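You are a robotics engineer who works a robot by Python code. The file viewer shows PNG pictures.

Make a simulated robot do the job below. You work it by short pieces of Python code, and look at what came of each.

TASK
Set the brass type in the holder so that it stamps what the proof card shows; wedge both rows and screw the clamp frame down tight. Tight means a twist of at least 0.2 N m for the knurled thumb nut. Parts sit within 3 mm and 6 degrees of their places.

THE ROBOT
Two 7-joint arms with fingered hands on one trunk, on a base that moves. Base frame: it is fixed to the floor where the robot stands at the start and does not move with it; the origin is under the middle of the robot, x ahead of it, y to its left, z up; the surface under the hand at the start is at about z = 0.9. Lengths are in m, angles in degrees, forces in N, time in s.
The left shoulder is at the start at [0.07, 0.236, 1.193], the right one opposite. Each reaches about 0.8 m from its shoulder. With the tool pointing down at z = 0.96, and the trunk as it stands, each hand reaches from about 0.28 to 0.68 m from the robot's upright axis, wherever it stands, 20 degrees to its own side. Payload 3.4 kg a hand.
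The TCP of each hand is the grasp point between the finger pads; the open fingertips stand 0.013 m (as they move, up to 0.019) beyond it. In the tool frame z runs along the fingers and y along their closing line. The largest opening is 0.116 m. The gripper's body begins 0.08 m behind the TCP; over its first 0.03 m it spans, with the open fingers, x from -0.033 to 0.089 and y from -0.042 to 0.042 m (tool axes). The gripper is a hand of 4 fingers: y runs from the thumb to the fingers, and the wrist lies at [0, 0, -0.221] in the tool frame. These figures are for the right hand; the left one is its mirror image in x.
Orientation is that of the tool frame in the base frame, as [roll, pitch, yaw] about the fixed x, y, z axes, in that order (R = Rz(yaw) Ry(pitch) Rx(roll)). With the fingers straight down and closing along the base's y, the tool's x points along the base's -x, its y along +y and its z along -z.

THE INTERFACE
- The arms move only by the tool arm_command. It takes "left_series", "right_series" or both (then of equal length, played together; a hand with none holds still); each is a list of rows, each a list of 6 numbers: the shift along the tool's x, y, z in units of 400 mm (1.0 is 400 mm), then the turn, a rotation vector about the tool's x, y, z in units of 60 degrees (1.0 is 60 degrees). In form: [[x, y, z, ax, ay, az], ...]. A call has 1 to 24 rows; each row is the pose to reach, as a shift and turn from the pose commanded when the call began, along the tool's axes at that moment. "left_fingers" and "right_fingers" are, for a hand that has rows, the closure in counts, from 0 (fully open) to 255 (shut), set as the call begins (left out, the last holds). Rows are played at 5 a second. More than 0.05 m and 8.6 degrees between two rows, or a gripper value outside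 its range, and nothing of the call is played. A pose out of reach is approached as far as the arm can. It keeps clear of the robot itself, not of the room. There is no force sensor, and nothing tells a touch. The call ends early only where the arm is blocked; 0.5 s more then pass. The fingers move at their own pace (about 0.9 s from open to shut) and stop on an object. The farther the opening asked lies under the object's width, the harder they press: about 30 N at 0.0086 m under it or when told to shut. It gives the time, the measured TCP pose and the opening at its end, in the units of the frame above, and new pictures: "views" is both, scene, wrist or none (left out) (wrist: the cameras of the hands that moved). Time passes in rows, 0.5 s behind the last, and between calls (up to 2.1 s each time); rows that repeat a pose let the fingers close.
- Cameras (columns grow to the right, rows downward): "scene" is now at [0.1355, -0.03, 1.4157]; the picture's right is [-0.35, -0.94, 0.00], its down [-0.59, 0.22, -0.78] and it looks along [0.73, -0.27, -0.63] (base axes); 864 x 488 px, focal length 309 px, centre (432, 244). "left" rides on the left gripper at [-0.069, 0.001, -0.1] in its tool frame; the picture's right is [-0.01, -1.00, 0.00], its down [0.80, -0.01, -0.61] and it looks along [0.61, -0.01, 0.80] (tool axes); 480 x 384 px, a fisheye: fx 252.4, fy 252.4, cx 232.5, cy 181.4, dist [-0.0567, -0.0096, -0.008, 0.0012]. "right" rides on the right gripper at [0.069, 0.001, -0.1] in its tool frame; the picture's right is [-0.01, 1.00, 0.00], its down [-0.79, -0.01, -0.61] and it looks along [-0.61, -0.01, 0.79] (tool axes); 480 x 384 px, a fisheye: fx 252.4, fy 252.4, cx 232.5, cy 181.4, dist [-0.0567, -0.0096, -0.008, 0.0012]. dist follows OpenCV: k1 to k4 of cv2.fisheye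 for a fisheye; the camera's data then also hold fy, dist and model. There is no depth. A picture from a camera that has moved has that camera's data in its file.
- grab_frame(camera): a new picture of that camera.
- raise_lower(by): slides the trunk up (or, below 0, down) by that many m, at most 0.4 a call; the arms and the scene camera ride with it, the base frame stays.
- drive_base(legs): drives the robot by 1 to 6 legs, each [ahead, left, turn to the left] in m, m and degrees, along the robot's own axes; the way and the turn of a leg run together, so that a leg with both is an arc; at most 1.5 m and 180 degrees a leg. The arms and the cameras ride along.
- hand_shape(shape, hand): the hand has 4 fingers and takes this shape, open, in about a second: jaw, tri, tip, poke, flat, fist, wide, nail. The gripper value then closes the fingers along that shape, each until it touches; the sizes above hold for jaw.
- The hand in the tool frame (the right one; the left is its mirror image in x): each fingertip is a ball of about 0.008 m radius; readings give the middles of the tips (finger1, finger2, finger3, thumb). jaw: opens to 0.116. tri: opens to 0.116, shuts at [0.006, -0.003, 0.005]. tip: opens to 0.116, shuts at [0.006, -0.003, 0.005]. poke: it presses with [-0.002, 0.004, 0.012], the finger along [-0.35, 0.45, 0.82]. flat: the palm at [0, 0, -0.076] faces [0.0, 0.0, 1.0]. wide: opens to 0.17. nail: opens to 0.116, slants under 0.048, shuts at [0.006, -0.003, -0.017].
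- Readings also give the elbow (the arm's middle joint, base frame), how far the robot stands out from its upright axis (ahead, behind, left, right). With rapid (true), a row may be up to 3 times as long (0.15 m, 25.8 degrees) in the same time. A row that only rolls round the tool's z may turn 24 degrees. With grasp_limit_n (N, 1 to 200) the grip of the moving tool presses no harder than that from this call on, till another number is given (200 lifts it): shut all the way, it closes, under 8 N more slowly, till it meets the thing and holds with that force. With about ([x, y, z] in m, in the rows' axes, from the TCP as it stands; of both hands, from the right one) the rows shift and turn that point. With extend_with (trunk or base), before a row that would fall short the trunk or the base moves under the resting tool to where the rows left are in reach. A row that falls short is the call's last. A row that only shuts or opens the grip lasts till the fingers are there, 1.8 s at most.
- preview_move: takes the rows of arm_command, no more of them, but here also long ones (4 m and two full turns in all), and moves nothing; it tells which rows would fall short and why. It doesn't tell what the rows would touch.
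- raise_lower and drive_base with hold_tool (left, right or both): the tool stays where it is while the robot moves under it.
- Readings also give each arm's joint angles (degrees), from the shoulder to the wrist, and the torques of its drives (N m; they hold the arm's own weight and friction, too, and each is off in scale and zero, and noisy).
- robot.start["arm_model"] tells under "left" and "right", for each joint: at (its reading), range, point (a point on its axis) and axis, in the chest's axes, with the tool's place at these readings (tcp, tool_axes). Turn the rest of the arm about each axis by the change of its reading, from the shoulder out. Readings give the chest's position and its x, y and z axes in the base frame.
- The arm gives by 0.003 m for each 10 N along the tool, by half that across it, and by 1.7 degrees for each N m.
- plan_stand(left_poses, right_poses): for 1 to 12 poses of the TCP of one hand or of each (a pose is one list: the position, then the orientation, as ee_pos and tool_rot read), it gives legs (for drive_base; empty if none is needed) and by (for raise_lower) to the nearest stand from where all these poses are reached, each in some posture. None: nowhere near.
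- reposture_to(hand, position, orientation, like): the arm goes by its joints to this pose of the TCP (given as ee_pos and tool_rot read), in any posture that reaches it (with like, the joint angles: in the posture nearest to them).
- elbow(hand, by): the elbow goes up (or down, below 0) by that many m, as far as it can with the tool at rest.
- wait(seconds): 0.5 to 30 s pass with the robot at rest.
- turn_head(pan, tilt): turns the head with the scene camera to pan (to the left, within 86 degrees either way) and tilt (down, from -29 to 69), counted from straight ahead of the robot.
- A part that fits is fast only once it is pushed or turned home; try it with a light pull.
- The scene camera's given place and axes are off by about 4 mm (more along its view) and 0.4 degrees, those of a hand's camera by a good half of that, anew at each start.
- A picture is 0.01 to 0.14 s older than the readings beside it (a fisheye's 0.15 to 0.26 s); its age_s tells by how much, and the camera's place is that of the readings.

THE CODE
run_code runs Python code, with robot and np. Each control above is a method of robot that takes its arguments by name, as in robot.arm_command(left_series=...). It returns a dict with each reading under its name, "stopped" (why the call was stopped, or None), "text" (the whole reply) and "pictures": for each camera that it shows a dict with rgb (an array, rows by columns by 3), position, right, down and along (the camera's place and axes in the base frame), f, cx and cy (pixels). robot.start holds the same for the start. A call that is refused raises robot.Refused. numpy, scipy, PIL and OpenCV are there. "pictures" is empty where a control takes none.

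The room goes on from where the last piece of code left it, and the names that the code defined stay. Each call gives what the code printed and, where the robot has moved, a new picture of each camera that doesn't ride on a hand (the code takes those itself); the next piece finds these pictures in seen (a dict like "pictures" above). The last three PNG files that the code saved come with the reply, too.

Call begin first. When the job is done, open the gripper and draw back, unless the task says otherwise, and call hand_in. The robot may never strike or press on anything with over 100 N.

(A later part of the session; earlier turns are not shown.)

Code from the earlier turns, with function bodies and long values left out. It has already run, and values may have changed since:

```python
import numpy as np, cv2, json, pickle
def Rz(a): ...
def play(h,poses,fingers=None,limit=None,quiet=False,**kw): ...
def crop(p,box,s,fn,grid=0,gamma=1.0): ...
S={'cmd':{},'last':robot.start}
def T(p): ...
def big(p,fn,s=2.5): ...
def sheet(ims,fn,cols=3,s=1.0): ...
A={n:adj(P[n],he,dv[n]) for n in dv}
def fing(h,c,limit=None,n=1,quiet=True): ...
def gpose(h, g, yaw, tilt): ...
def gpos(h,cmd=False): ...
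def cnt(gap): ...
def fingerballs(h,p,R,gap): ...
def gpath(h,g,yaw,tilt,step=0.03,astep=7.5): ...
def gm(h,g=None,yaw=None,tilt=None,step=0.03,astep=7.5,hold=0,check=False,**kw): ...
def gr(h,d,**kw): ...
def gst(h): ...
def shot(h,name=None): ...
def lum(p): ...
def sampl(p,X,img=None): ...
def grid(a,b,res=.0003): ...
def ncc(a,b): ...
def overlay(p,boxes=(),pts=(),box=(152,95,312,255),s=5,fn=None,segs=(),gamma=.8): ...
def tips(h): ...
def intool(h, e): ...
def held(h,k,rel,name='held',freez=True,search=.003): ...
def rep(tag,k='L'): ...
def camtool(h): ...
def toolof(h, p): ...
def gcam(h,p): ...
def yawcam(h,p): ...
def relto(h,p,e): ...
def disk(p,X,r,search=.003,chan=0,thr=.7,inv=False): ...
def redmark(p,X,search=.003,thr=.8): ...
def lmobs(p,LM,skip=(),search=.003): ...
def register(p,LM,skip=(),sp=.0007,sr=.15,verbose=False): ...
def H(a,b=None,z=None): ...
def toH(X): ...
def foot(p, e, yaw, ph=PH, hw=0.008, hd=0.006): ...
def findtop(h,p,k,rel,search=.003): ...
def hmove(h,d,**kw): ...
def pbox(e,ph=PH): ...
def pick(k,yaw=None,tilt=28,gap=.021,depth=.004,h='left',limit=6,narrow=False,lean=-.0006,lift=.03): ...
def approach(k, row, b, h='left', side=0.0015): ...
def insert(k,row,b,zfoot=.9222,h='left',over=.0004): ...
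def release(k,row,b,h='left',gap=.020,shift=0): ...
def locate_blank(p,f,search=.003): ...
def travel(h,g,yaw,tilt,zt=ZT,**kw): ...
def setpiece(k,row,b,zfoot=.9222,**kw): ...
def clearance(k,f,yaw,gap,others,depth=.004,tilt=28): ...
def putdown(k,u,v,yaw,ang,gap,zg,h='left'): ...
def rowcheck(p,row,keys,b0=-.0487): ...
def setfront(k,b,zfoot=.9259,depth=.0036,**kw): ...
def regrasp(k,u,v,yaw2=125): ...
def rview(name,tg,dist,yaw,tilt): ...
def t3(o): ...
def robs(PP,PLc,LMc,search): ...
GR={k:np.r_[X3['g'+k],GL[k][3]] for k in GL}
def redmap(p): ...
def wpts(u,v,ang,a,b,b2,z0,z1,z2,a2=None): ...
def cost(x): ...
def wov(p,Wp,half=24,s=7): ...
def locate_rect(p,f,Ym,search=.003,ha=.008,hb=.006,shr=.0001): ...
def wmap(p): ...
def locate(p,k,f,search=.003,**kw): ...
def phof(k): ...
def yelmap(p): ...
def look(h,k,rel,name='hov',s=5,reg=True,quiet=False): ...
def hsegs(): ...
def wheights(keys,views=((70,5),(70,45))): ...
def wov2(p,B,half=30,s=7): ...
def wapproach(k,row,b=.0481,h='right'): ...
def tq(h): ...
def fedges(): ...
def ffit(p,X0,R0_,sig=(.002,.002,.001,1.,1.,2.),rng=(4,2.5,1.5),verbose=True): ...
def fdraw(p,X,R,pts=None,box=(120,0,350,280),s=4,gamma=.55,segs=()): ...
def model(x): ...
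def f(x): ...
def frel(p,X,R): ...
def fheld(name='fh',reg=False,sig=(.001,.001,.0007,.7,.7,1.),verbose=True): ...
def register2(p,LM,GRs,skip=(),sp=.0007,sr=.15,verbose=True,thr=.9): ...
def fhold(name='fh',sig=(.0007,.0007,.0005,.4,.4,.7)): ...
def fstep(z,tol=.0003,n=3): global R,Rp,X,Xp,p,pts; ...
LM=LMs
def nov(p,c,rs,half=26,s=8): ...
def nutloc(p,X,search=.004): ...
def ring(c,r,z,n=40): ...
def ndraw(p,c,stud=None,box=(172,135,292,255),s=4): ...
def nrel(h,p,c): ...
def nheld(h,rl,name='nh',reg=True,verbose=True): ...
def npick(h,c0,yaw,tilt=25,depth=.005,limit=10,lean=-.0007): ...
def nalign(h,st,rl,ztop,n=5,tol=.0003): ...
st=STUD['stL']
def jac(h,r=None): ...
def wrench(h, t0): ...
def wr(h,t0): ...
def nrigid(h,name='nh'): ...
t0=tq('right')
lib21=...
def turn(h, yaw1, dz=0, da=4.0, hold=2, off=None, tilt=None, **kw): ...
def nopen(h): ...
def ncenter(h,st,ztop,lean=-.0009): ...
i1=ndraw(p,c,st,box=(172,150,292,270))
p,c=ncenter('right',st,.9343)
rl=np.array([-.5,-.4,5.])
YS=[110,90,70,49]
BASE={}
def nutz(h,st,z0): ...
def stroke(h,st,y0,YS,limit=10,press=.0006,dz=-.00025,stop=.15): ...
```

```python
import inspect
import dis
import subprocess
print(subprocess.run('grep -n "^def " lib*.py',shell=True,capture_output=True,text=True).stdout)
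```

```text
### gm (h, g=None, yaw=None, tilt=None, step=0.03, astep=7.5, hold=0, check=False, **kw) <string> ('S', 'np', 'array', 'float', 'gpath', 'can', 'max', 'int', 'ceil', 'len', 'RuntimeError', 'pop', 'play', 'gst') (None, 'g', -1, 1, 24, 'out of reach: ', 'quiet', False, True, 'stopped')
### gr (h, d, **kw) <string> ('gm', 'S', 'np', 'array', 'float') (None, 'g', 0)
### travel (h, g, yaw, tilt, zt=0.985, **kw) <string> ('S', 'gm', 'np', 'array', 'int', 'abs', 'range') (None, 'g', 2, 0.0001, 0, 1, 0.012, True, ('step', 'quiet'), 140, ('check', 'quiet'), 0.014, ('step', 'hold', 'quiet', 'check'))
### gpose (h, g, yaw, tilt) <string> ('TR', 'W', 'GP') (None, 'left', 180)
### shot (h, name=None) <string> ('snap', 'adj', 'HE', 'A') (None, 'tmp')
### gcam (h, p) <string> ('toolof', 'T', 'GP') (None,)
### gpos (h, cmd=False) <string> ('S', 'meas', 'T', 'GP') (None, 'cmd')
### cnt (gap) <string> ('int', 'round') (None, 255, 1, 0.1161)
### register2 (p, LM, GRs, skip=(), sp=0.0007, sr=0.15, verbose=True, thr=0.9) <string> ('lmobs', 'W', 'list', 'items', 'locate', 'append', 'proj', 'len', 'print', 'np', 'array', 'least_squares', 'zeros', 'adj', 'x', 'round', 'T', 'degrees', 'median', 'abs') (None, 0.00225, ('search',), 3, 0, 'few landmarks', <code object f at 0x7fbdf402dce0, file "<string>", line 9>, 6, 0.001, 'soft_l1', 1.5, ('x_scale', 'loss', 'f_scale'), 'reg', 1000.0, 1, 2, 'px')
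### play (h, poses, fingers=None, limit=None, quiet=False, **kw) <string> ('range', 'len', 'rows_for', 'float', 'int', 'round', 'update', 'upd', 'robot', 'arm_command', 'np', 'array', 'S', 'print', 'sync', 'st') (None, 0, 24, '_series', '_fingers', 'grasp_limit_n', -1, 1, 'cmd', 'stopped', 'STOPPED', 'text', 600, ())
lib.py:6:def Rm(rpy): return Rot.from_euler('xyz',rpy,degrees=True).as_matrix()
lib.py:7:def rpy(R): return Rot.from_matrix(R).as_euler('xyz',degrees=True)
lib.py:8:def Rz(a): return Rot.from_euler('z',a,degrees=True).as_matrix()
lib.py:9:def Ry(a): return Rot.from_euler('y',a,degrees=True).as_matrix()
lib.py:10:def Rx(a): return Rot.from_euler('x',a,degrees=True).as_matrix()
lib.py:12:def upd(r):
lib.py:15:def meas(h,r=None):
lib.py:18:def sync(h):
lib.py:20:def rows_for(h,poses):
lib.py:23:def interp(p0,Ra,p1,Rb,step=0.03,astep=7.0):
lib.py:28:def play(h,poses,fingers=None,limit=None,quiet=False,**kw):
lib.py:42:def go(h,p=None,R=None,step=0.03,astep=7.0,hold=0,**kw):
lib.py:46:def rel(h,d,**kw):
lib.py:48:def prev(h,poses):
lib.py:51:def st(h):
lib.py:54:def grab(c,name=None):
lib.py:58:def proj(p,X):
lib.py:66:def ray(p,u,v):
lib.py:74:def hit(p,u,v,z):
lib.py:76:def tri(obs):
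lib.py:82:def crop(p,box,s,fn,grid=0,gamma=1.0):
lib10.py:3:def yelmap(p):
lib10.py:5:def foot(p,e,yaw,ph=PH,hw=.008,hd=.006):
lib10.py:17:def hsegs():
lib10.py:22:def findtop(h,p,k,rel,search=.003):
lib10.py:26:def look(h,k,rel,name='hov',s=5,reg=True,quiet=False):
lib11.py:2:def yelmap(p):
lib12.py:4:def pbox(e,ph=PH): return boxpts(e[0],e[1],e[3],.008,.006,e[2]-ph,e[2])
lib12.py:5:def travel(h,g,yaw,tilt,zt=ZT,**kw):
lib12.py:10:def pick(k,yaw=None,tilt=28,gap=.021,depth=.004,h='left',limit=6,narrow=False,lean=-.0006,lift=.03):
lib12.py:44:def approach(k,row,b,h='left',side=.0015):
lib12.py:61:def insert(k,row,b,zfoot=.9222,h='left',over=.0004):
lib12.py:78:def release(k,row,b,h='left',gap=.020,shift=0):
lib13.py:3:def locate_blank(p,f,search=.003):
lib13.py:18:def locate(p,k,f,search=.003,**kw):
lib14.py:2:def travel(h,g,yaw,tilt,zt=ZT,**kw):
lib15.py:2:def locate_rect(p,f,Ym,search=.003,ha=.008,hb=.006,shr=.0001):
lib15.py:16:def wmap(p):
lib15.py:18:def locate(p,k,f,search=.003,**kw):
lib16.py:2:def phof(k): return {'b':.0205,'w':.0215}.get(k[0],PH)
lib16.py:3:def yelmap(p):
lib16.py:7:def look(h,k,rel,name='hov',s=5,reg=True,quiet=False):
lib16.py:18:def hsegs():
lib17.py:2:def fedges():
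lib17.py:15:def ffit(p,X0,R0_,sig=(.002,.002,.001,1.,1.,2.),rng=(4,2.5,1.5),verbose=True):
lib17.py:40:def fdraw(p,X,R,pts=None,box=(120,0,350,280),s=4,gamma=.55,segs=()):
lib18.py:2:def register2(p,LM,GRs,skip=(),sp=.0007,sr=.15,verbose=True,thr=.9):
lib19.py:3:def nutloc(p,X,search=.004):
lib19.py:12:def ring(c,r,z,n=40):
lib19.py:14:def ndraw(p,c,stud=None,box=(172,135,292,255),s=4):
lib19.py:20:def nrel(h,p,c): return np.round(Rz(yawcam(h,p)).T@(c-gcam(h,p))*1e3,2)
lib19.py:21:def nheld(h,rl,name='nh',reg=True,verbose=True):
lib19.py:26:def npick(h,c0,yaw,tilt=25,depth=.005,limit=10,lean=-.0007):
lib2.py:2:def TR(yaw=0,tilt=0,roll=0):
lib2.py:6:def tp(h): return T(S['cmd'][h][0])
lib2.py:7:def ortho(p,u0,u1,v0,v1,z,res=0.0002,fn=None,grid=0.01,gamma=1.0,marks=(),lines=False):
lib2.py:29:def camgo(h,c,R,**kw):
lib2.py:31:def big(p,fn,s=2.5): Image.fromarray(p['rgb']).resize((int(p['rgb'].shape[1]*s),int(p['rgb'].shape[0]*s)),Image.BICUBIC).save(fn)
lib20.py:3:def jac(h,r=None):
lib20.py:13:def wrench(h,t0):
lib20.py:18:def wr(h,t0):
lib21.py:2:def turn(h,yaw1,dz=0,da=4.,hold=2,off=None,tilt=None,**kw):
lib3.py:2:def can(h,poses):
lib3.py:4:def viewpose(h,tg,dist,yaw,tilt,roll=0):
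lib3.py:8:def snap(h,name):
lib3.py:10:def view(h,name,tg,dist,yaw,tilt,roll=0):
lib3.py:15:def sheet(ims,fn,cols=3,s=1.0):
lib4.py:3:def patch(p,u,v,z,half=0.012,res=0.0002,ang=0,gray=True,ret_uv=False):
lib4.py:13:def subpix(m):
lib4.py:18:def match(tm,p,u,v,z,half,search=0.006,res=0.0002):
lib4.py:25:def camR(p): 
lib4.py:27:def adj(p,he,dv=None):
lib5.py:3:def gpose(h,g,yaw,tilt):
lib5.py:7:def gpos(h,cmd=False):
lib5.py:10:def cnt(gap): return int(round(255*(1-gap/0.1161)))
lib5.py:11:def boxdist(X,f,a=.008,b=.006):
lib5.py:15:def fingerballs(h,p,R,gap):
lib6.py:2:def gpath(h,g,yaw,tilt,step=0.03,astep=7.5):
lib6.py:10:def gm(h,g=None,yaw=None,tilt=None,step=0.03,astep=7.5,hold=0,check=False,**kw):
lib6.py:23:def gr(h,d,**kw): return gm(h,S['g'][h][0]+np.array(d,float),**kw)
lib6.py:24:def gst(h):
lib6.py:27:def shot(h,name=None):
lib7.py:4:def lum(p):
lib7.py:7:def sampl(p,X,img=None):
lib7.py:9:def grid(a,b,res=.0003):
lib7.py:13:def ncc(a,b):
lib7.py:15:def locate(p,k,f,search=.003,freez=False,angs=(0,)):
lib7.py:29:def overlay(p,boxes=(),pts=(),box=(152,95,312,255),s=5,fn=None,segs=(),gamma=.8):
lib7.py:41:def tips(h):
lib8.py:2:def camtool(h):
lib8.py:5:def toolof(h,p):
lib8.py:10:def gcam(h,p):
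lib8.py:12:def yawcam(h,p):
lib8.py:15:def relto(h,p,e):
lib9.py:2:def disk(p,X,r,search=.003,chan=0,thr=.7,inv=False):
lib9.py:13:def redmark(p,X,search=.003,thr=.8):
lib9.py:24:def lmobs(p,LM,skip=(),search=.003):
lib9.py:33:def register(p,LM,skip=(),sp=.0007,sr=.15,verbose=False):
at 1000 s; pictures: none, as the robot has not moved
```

```python
c=stroke.__code__;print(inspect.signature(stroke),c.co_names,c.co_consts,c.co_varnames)
dis.dis(stroke)
print(nutz('right',st,.935));big(A['nh'],'a.png',2.5)
```

```text
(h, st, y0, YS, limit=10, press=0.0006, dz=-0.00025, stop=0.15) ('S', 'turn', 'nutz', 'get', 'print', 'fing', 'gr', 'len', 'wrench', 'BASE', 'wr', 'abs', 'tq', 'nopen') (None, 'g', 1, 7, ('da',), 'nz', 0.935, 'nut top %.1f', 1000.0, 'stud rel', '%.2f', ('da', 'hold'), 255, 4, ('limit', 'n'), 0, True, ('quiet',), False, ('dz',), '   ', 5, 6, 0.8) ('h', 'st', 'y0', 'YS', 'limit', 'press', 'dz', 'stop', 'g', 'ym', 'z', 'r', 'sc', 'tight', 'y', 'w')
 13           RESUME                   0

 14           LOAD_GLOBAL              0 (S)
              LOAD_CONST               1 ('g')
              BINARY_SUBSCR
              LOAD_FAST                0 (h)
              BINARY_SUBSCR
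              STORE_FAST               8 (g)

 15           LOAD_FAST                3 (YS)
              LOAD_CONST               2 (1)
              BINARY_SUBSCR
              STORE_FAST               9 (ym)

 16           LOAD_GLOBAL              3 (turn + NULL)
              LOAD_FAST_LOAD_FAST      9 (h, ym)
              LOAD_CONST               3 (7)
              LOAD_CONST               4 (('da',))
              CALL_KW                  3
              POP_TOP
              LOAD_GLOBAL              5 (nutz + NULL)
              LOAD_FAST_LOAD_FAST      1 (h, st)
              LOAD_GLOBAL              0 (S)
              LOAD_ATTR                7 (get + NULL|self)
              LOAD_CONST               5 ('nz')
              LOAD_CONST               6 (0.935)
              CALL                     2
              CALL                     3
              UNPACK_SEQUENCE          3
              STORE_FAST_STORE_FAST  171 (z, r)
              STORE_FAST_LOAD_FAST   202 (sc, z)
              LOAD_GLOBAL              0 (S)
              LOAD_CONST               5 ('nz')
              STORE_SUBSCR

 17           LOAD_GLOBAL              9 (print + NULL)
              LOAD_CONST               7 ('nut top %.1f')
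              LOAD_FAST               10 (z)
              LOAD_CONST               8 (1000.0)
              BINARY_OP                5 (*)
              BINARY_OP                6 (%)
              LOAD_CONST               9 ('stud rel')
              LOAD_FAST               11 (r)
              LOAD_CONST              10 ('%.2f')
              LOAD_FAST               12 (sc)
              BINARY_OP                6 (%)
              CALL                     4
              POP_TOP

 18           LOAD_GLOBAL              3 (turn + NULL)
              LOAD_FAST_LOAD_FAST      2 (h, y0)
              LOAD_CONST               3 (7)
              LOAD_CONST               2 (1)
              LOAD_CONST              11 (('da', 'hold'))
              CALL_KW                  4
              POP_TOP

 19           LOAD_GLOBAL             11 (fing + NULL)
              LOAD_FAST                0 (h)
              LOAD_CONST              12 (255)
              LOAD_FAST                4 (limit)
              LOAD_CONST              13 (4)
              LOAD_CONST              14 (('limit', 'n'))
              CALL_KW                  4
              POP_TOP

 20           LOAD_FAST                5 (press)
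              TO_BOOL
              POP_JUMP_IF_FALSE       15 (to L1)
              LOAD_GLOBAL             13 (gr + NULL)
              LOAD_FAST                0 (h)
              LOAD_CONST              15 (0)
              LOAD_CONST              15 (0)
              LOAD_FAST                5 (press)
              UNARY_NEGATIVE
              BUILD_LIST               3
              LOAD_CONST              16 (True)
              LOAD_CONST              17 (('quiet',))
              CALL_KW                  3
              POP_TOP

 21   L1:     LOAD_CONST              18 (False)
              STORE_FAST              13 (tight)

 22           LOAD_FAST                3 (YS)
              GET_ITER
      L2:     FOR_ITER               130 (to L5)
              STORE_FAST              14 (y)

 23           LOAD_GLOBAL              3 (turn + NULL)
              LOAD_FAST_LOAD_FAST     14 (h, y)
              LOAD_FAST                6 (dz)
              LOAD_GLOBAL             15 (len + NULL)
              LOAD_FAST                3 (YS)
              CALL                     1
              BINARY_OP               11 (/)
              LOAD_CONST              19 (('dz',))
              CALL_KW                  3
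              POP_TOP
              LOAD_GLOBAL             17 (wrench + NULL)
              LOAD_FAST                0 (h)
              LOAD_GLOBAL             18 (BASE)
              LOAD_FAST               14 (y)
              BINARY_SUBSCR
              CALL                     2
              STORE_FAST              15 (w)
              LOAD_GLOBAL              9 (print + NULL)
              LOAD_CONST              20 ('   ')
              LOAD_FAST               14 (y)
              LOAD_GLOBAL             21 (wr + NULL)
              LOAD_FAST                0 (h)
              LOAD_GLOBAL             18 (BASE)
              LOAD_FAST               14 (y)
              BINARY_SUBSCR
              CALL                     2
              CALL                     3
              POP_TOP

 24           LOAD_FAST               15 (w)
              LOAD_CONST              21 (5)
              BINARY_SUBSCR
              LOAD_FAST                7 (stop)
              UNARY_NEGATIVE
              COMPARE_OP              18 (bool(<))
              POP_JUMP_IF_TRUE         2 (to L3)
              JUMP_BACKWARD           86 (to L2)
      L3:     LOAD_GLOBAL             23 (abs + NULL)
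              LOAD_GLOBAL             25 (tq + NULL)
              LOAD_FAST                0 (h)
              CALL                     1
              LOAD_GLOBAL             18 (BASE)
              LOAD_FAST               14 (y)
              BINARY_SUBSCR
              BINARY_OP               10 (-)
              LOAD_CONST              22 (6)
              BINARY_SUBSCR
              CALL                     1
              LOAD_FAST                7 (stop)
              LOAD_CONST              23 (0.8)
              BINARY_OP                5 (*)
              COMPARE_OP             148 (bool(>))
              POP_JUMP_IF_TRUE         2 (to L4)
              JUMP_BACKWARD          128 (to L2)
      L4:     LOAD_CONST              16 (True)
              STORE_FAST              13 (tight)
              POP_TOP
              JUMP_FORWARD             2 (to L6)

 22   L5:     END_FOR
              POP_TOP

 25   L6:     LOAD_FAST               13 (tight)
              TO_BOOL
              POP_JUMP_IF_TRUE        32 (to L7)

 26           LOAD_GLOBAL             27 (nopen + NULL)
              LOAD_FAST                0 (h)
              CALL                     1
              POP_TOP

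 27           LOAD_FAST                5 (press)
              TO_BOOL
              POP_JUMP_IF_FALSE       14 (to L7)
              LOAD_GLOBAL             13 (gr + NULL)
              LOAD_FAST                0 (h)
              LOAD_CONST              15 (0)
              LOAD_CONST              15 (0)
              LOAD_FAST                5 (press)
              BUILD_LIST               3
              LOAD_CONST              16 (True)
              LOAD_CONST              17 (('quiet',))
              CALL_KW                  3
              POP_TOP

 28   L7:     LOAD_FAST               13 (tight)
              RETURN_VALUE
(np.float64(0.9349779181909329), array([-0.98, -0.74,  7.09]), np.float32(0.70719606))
at 1000 s; pictures: a.png
```

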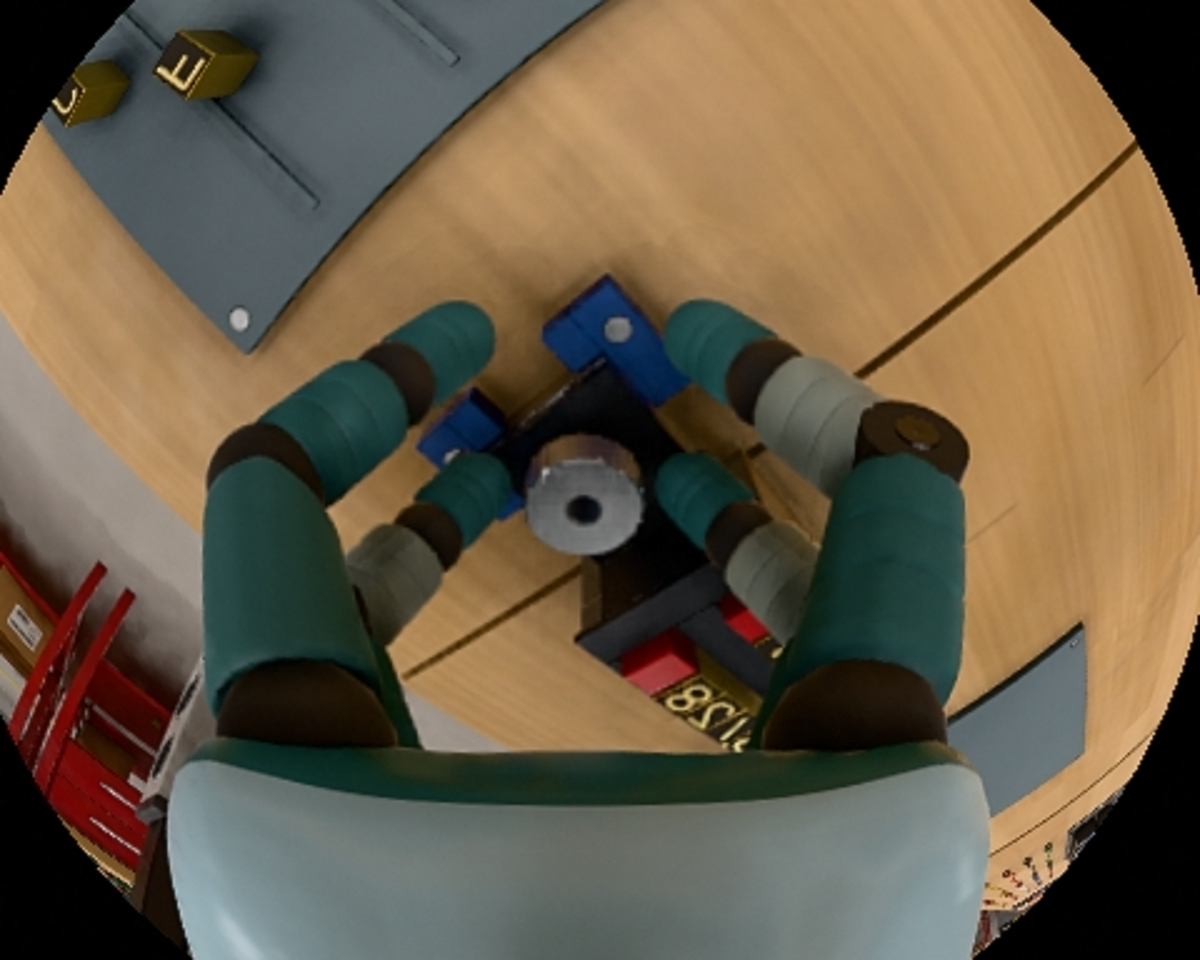

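```python
for i in range(3):
    t=stroke('right',st,131,YS,dz=-.0001)
    print('stroke',i,t,S['g']['right'])
    if t: break
big(shot('right','nh'),'a.png',2.5)
```

```text
nut top 934.9 stud rel [-1.2  -0.05  6.52] 0.84
    110 F [2.3 0.2 0.2] Mz -0.024 dq7 -0.02
    90 F [ 1.4  0.7 -0.4] Mz -0.027 dq7 0.00
    70 F [0.2 0.3 2.4] Mz -0.090 dq7 0.09
    49 F [0.8 0.2 0.8] Mz -0.047 dq7 0.04
stroke 0 False (array([0.5692, 0.1307, 0.9289]), 49.0, 6.0)
nut top 934.6 stud rel [-0.94 -0.24  6.55] 0.81
    110 F [-0.9 -0.6 -1.7] Mz -0.020 dq7 0.04
    90 F [ 0.1 -0.1 -0.2] Mz -0.023 dq7 0.02
    70 F [0.7 1.  0.2] Mz -0.084 dq7 0.08
    49 F [0.8 1.5 0.3] Mz 0.017 dq7 -0.01
stroke 1 False (array([0.5692, 0.1307, 0.9288]), 49.0, 6.0)
nut top 934.4 stud rel [-0.82  0.17  6.12] 0.79
    110 F [ 0.7  0.1 -1.8] Mz -0.013 dq7 0.00
    90 F [-0.2  0.  -1.2] Mz -0.025 dq7 0.03
    70 F [-0.4  0.9  1.6] Mz -0.066 dq7 0.08
    49 F [ 0.7  1.2 -0.6] Mz 0.004 dq7 0.00
stroke 2 False (array([0.5692, 0.1307, 0.9287]), 49.0, 6.0)
at 1044 s; pictures: scene, a.png
```

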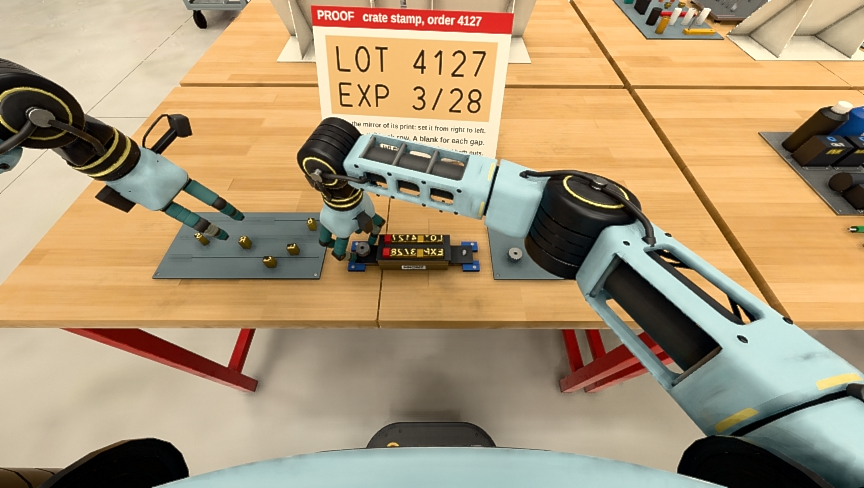

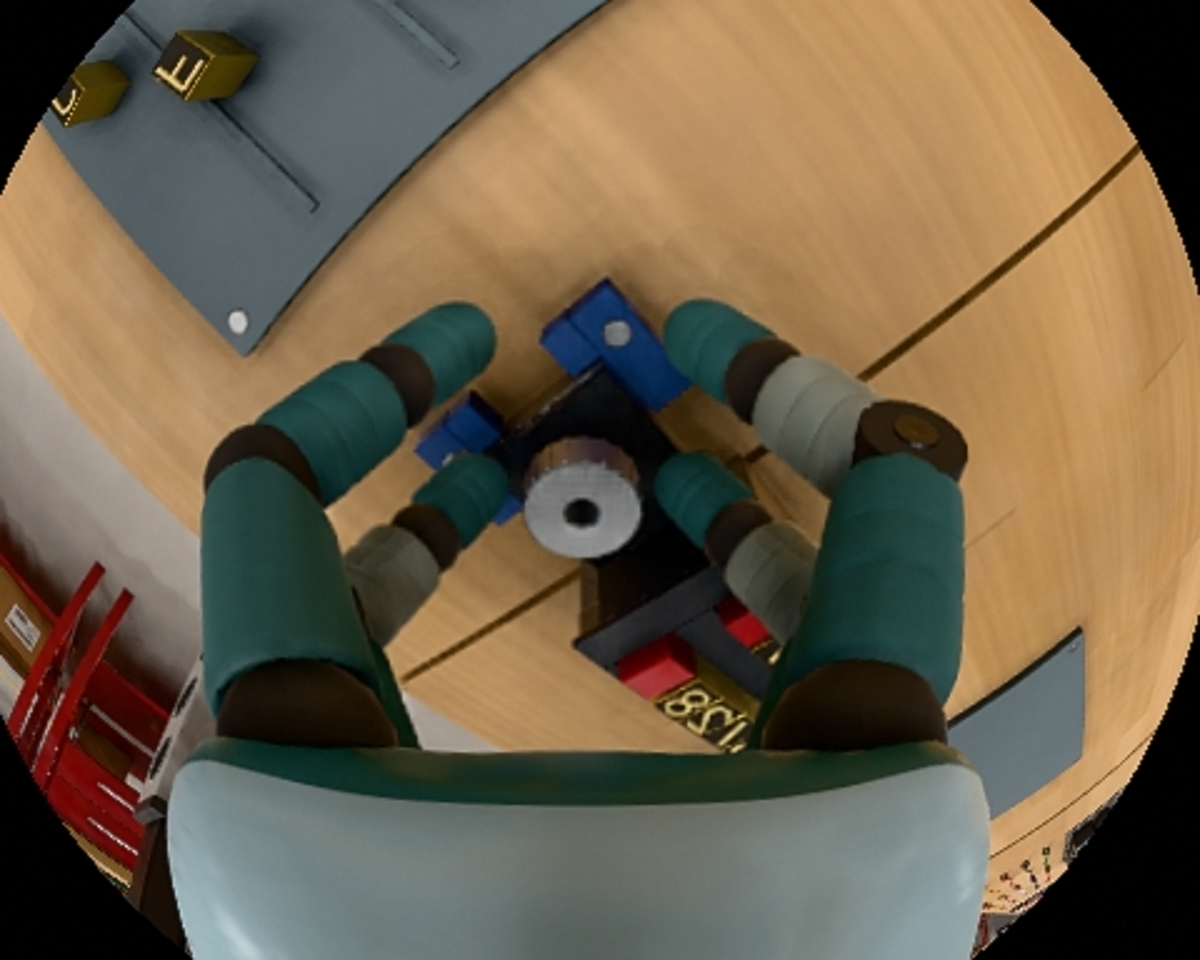

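```python
for i in range(4):
    t=stroke('right',st,131,YS,dz=-.0002)
    print('stroke',i,t,S['g']['right'])
    if t: break
big(shot('right','nh'),'a.png',2.5)
```

```text
nut top 934.6 stud rel [-1.34  0.04  6.94] 0.86
    110 F [-0.6 -0.1 -2.3] Mz -0.020 dq7 0.03
    90 F [-0.1  0.5 -2.6] Mz -0.016 dq7 0.02
    70 F [-0.2  2.   1.3] Mz -0.083 dq7 0.10
    49 F [-0.5  2.4 -0.8] Mz -0.054 dq7 0.09
stroke 0 False (array([0.5692, 0.1307, 0.9285]), 49.0, 6.0)
nut top 934.2 stud rel [-0.63  0.64  6.03] 0.86
    110 F [ 0.7  0.1 -2.4] Mz -0.034 dq7 0.02
    90 F [ 0.9  1.  -1.8] Mz -0.028 dq7 0.01
    70 F [0.3 1.5 0. ] Mz -0.075 dq7 0.08
    49 F [ 2.1  3.1 -0.1] Mz -0.033 dq7 0.04
stroke 1 False (array([0.5692, 0.1307, 0.9283]), 49.0, 6.0)
nut top 933.8 stud rel [-0.81  0.34  6.51] 0.78
    110 F [ 0.1  0.5 -0.9] Mz 0.033 dq7 -0.04
    90 F [ 0.7  0.5 -1.3] Mz -0.032 dq7 0.02
    70 F [1.8 2.5 2. ] Mz -0.066 dq7 0.05
    49 F [1.6 3.2 0.8] Mz -0.043 dq7 0.06
stroke 2 False (array([0.5692, 0.1307, 0.9281]), 49.0, 6.0)
nut top 933.2 stud rel [-0.86  0.49  5.39] 0.80
    110 F [-0.6  1.7 -2. ] Mz 0.046 dq7 -0.05
    90 F [-0.2  0.8 -2.1] Mz 0.013 dq7 -0.01
    70 F [0.5 1.7 1.3] Mz -0.079 dq7 0.08
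    49 F [1.9 2.2 0.5] Mz -0.029 dq7 0.03
stroke 3 False (array([0.5692, 0.1307, 0.9279]), 49.0, 6.0)
at 1114 s; pictures: scene, a.png
```

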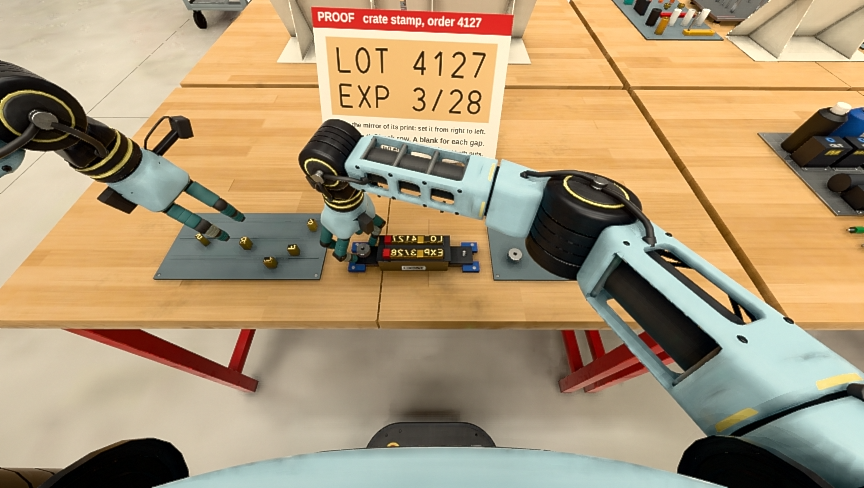

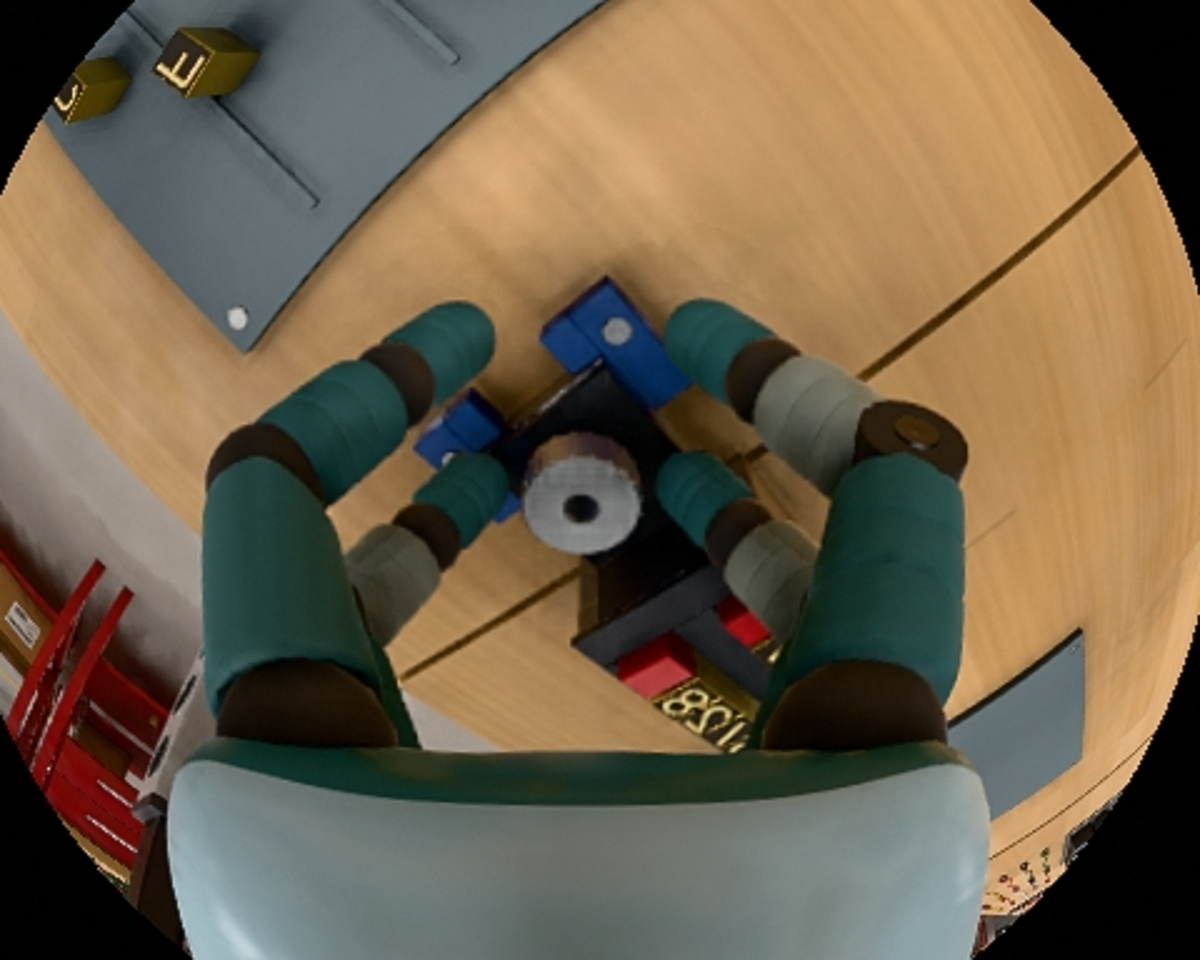

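```python
for i in range(4):
    t=stroke('right',st,131,YS,dz=-.00012)
    print('stroke',i,t,S['g']['right'])
    if t: break
big(shot('right','nh'),'a.png',2.5)
```

```text
nut top 933.4 stud rel [-0.75  0.49  5.85] 0.86
    110 F [0.2 0.3 0.5] Mz -0.016 dq7 0.01
    90 F [1.1 1.4 0.2] Mz 0.027 dq7 -0.05
    70 F [0.8 1.5 2.8] Mz -0.064 dq7 0.06
    49 F [2.2 0.3 1.4] Mz -0.037 dq7 0.01
stroke 0 False (array([0.5692, 0.1307, 0.9277]), 49.0, 6.0)
nut top 933.1 stud rel [-0.84  0.88  5.54] 0.78
    110 F [ 1.8 -0.1 -0.1] Mz -0.023 dq7 -0.01
    90 F [ 1.9  0.6 -1.5] Mz -0.036 dq7 0.00
    70 F [1.2 1.2 0.4] Mz -0.074 dq7 0.06
    49 F [2.3 0.9 1.4] Mz -0.055 dq7 0.03
stroke 1 False (array([0.5692, 0.1307, 0.9276]), 49.0, 6.0)
nut top 932.8 stud rel [-0.46  0.4   5.16] 0.79
    110 F [ 0.4 -0.1  0.9] Mz -0.024 dq7 0.02
    90 F [1.2 0.6 1. ] Mz -0.013 dq7 -0.01
    70 F [1.8 1.6 2.5] Mz -0.071 dq7 0.05
    49 F [0.6 2.  1.6] Mz 0.032 dq7 -0.02
stroke 2 False (array([0.5692, 0.1307, 0.9275]), 49.0, 6.0)
nut top 932.7 stud rel [-0.75  0.01  5.55] 0.85
    110 F [-0.6  1.1  0.8] Mz -0.030 dq7 0.03
    90 F [ 1.4  0.8 -0.4] Mz -0.039 dq7 0.01
    70 F [0.5 1.7 2.6] Mz -0.097 dq7 0.10
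    49 F [1.3 3.  1.2] Mz -0.043 dq7 0.06
stroke 3 False (array([0.5692, 0.1307, 0.9274]), 49.0, 6.0)
at 1173 s; pictures: scene, a.png
```

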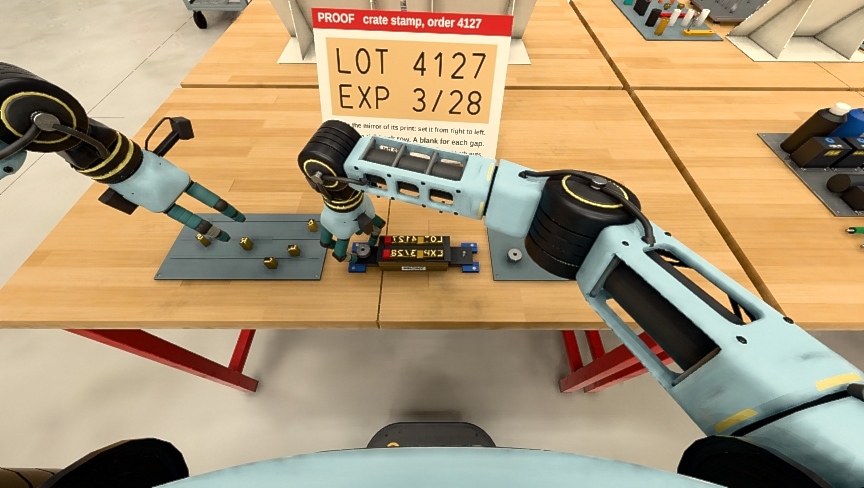

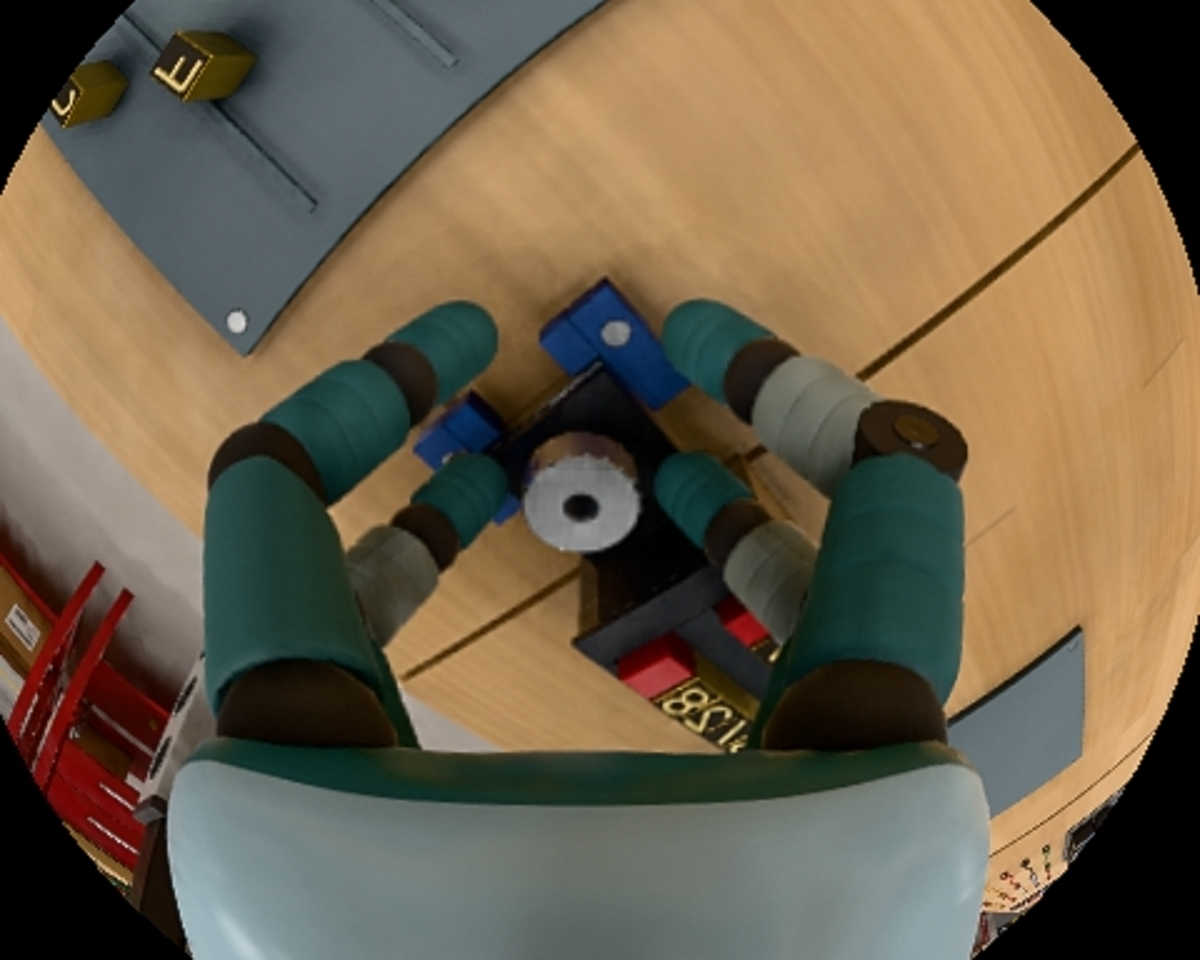

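```python
for i in range(4):
    t=stroke('right',st,131,YS,dz=-.00015)
    print('stroke',i,t,S['g']['right'])
    if t: break
big(shot('right','nh'),'a.png',2.5)
```

```text
nut top 932.5 stud rel [-0.46  1.02  4.8 ] 0.78
    110 F [-0.1  1.6 -0.4] Mz -0.019 dq7 0.01
    90 F [1.5 2.9 0.6] Mz -0.029 dq7 0.00
    70 F [2.9 2.3 2.4] Mz -0.088 dq7 0.05
    49 F [2.8 2.9 1. ] Mz -0.049 dq7 0.04
stroke 0 False (array([0.5692, 0.1307, 0.9272]), 49.0, 6.0)
nut top 932.2 stud rel [-0.73  0.62  4.94] 0.80
    110 F [-0.1  1.1  0.8] Mz -0.006 dq7 0.00
    90 F [ 1.1  2.8 -0.8] Mz -0.032 dq7 0.01
    70 F [0.5 2.  2.1] Mz -0.086 dq7 0.09
    49 F [3.1 2.6 0.4] Mz -0.044 dq7 0.03
stroke 1 False (array([0.5692, 0.1307, 0.9271]), 49.0, 6.0)
nut top 931.9 stud rel [-0.5   0.15  4.95] 0.86
    110 F [-0.6 -0.1 -0.4] Mz -0.012 dq7 0.02
    90 F [ 1.4  0.  -1. ] Mz -0.016 dq7 -0.01
    70 F [0.6 1.4 1.7] Mz -0.081 dq7 0.08
    49 F [2.1 2.1 1. ] Mz -0.044 dq7 0.04
stroke 2 False (array([0.5692, 0.1307, 0.9269]), 49.0, 6.0)
nut top 931.9 stud rel [-0.97  0.9   4.89] 0.78
    110 F [ 0.9  2.2 -0.9] Mz -0.054 dq7 0.02
    90 F [ 1.6  1.3 -2.6] Mz -0.071 dq7 0.04
    70 F [-0.6 -0.4  1.3] Mz -0.075 dq7 0.08
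    49 F [ 1.4 -0.1  0.5] Mz -0.121 dq7 0.10
stroke 3 False (array([0.5692, 0.1307, 0.9268]), 49.0, 6.0)
at 1235 s; pictures: scene, a.png
```

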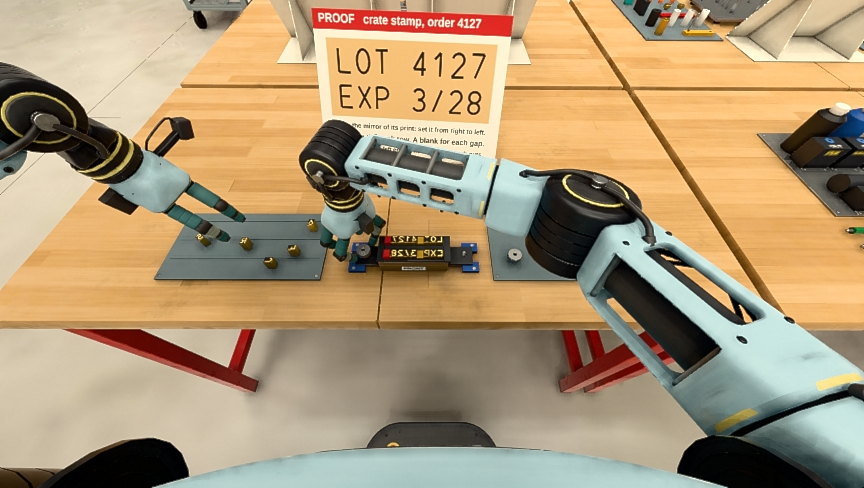

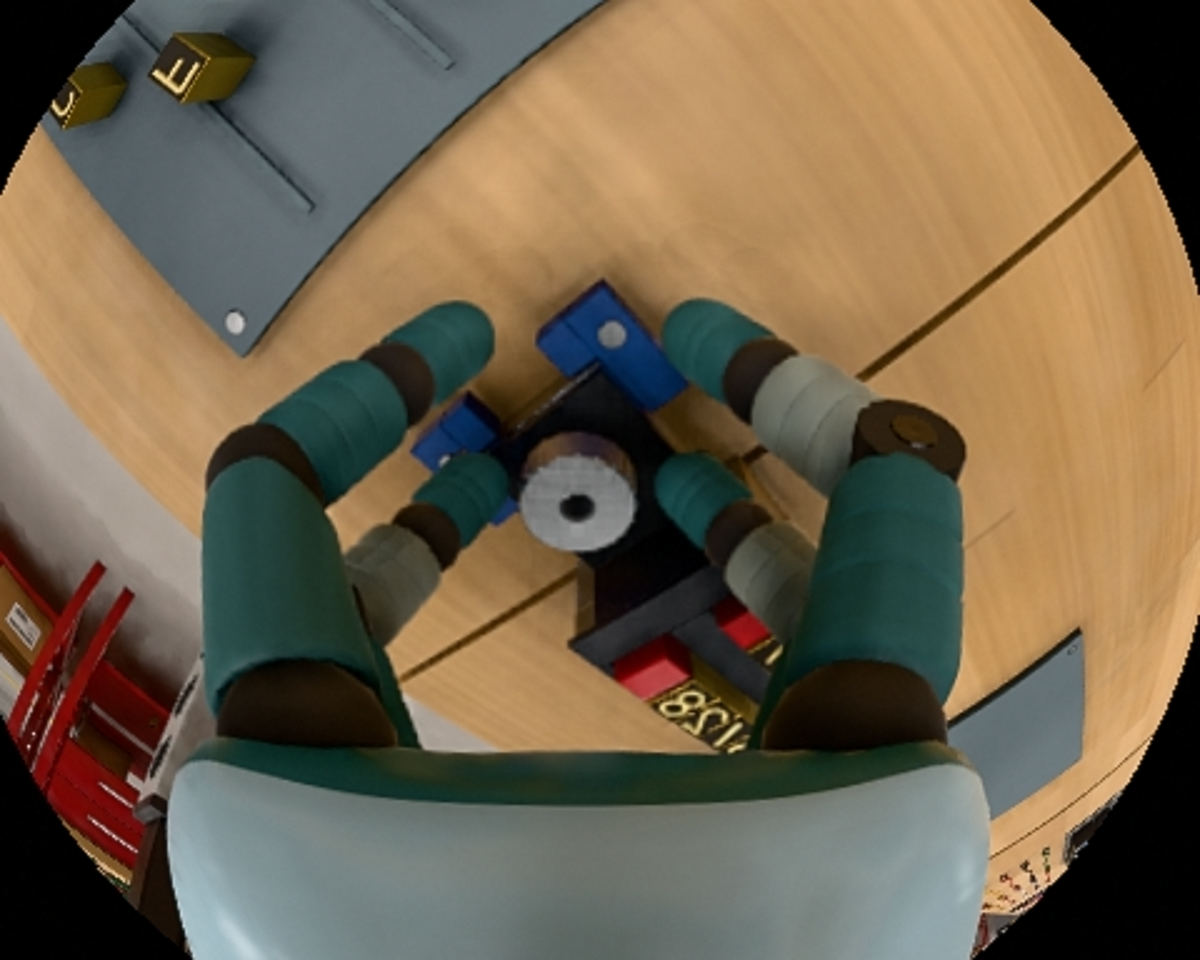

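```python
t=stroke('right',st,131,YS,limit=15,press=0,dz=0,stop=.2)
print(t,S['g']['right'],S['last']['right_finger_gap'])
big(shot('right','nh'),'a.png',2.5)
```

```text
nut top 931.4 stud rel [-0.67  0.74  4.59] 0.84
    110 F [0.  0.5 0.5] Mz -0.097 dq7 0.09
    90 F [1.4 0.3 0.5] Mz -0.158 dq7 0.13
    70 F [2.6 0.6 0.6] Mz -0.265 dq7 0.22
True (array([0.5689, 0.1306, 0.9268]), 70.0, 6.0) 0.0063
at 1249 s; pictures: scene, a.png
```

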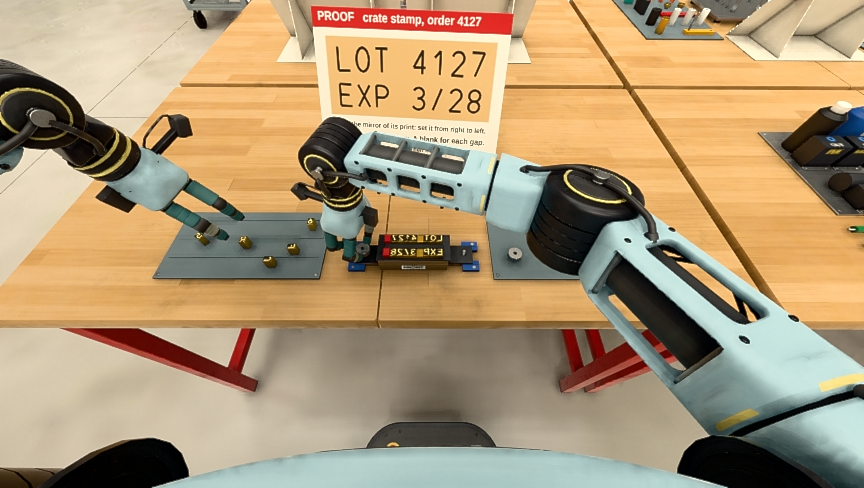

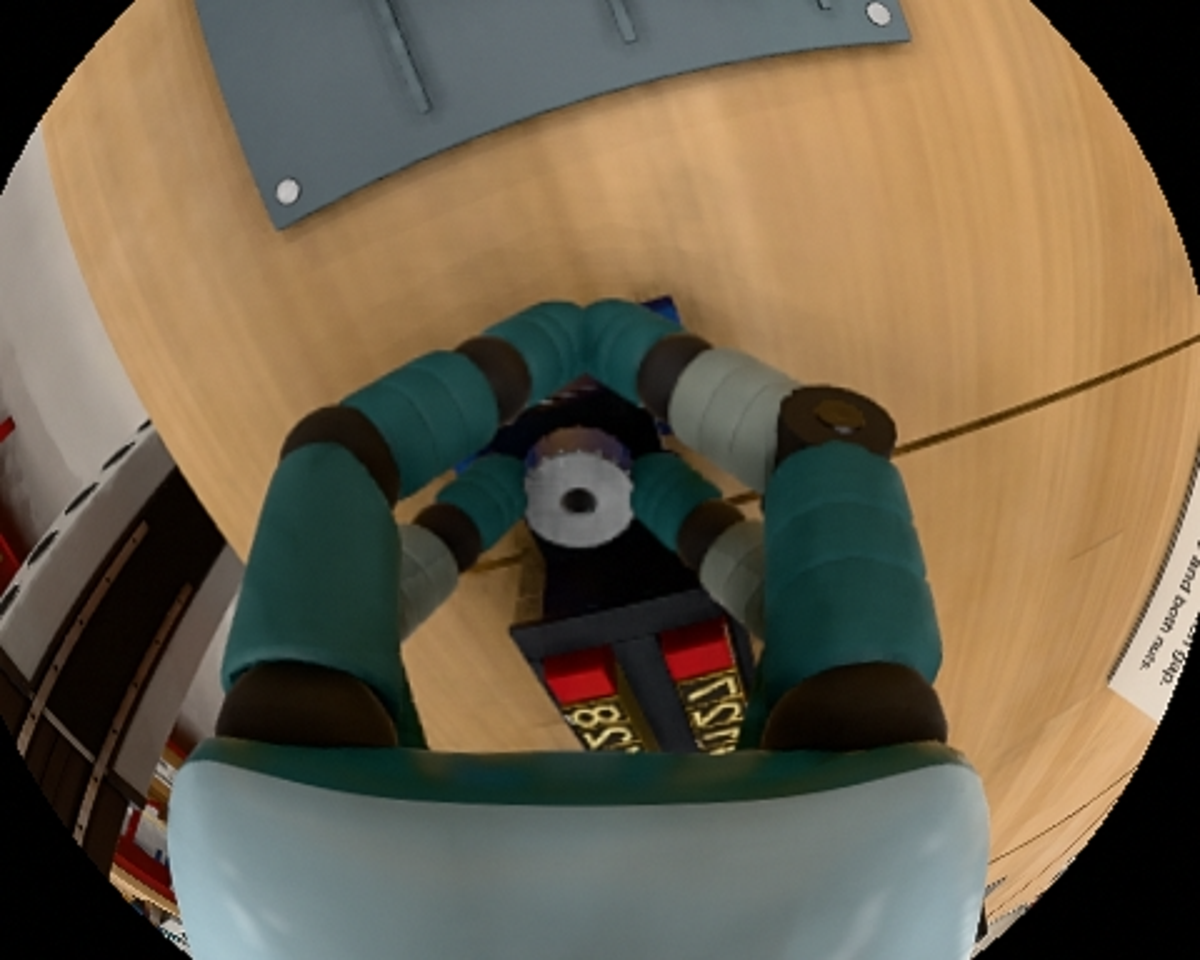

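```python
def base_at(y,B=None):
    B=B or BASE;ks=sorted(B);M=np.array([B[k] for k in ks]);t=np.array([np.interp(y,ks,M[:,i]) for i in range(7)]);t[6]=M[:,6].mean();return t
fing('right',255,limit=20,n=3)
print(70,wr('right',base_at(70)))
for y in (63,56,49):
    turn('right',y);w=wrench('right',base_at(y));print(y,wr('right',base_at(y)),np.round(S['last']['right_joint angles'][6],1))
    if w[5]<-.34: break
big(shot('right','nh'),'a.png',2.5)
```

```text
70 F [2.8 0.9 0.7] Mz -0.199 dq7 0.15
63 F [2.7 0.2 2.4] Mz -0.268 dq7 0.22 -81.1
56 F [-0.5 -3.9  1.6] Mz -0.037 dq7 0.00 -73.8
49 F [-2.5 -4.6  0.7] Mz -0.167 dq7 0.14 -66.5
at 1255 s; pictures: scene, a.png
```

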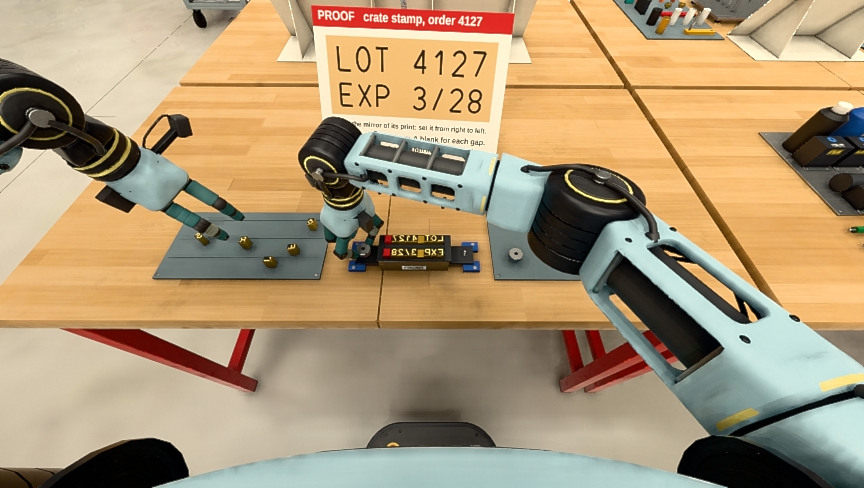

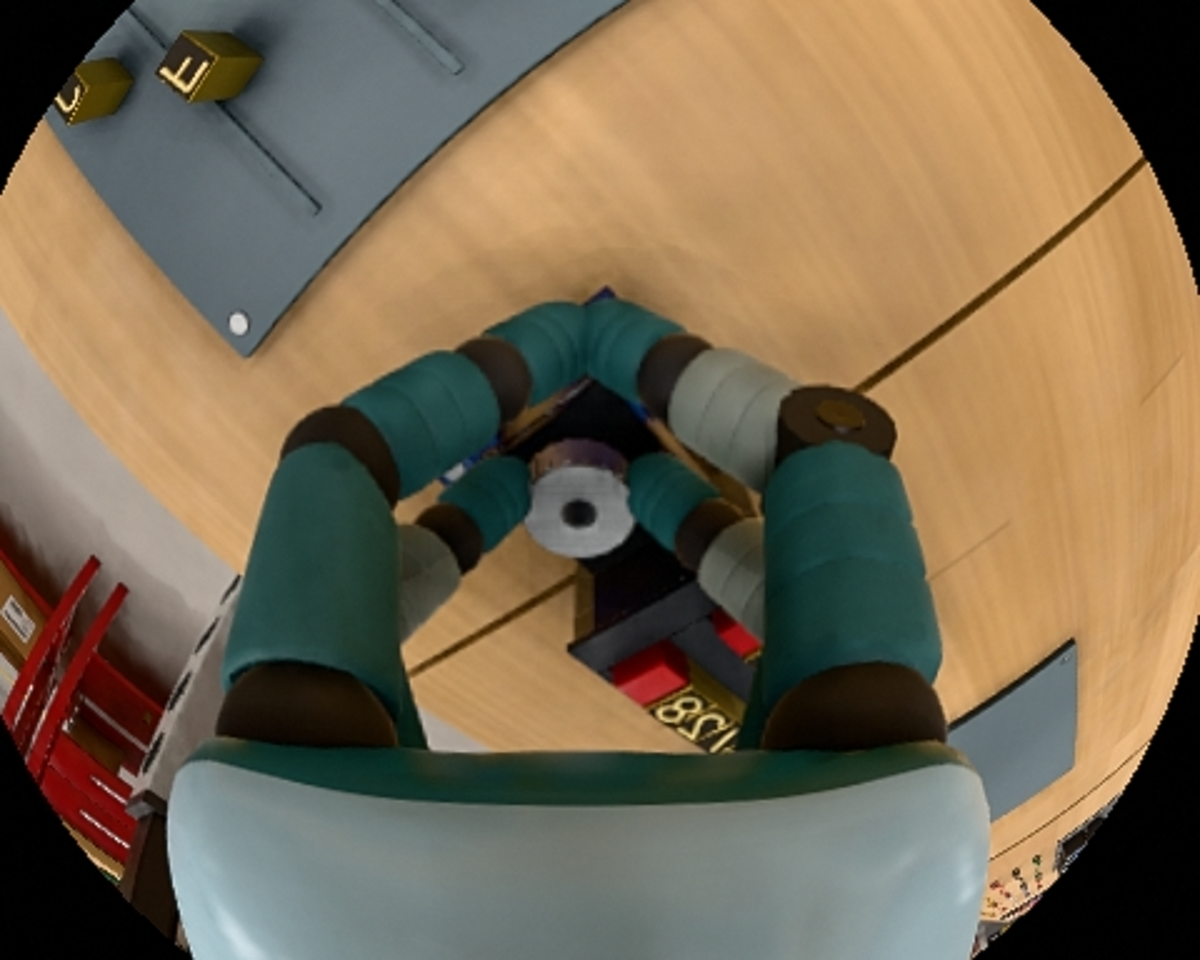

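```python
nopen('right')
turn('right',90,da=7);print(nutz('right',st,.9315))
turn('right',118,da=7);z,r,sc=nutz('right',st,.9315);print(z,r,sc)
ims=[crop(A['nh'],(152,110,312,260),4,None,gamma=.8)]
turn('right',112,da=3);t112=tq('right');print('free',t112,base_at(112))
fing('right',255,limit=35,n=5,quiet=False);print(wr('right',base_at(112)))
p=shot('right','nh');ims.append(crop(p,(152,110,312,260),4,None,gamma=.8));print(nutz('right',st,.9315))
sheet(ims,'a.png',cols=2)
```

```text
(np.float64(0.9315604921429348), array([-0.57,  1.02,  5.09]), np.float32(0.85021055))
0.931472278390518 [0.3  0.58 4.49] 0.78679955
free [12.43 -1.35  5.4   0.81  0.01 -0.08  0.05] [12.27   -0.77    5.16    1.64   -0.06   -0.09    0.0275]
255 0.0076 [[18.9, 4.6, 4.7], [-18.8, 16.6, 4.6], [-18.9, -17.6, 4.2], [19.2, -3.7, 1.6]]
F [-1.7  2.7  0.7] Mz 0.035 dq7 -0.03
few landmarks ['TF', '8']
(np.float64(0.9311774127391563), array([1.11, 1.31, 4.62]), np.float32(0.7107717))
at 1268 s; pictures: scene, a.png
```

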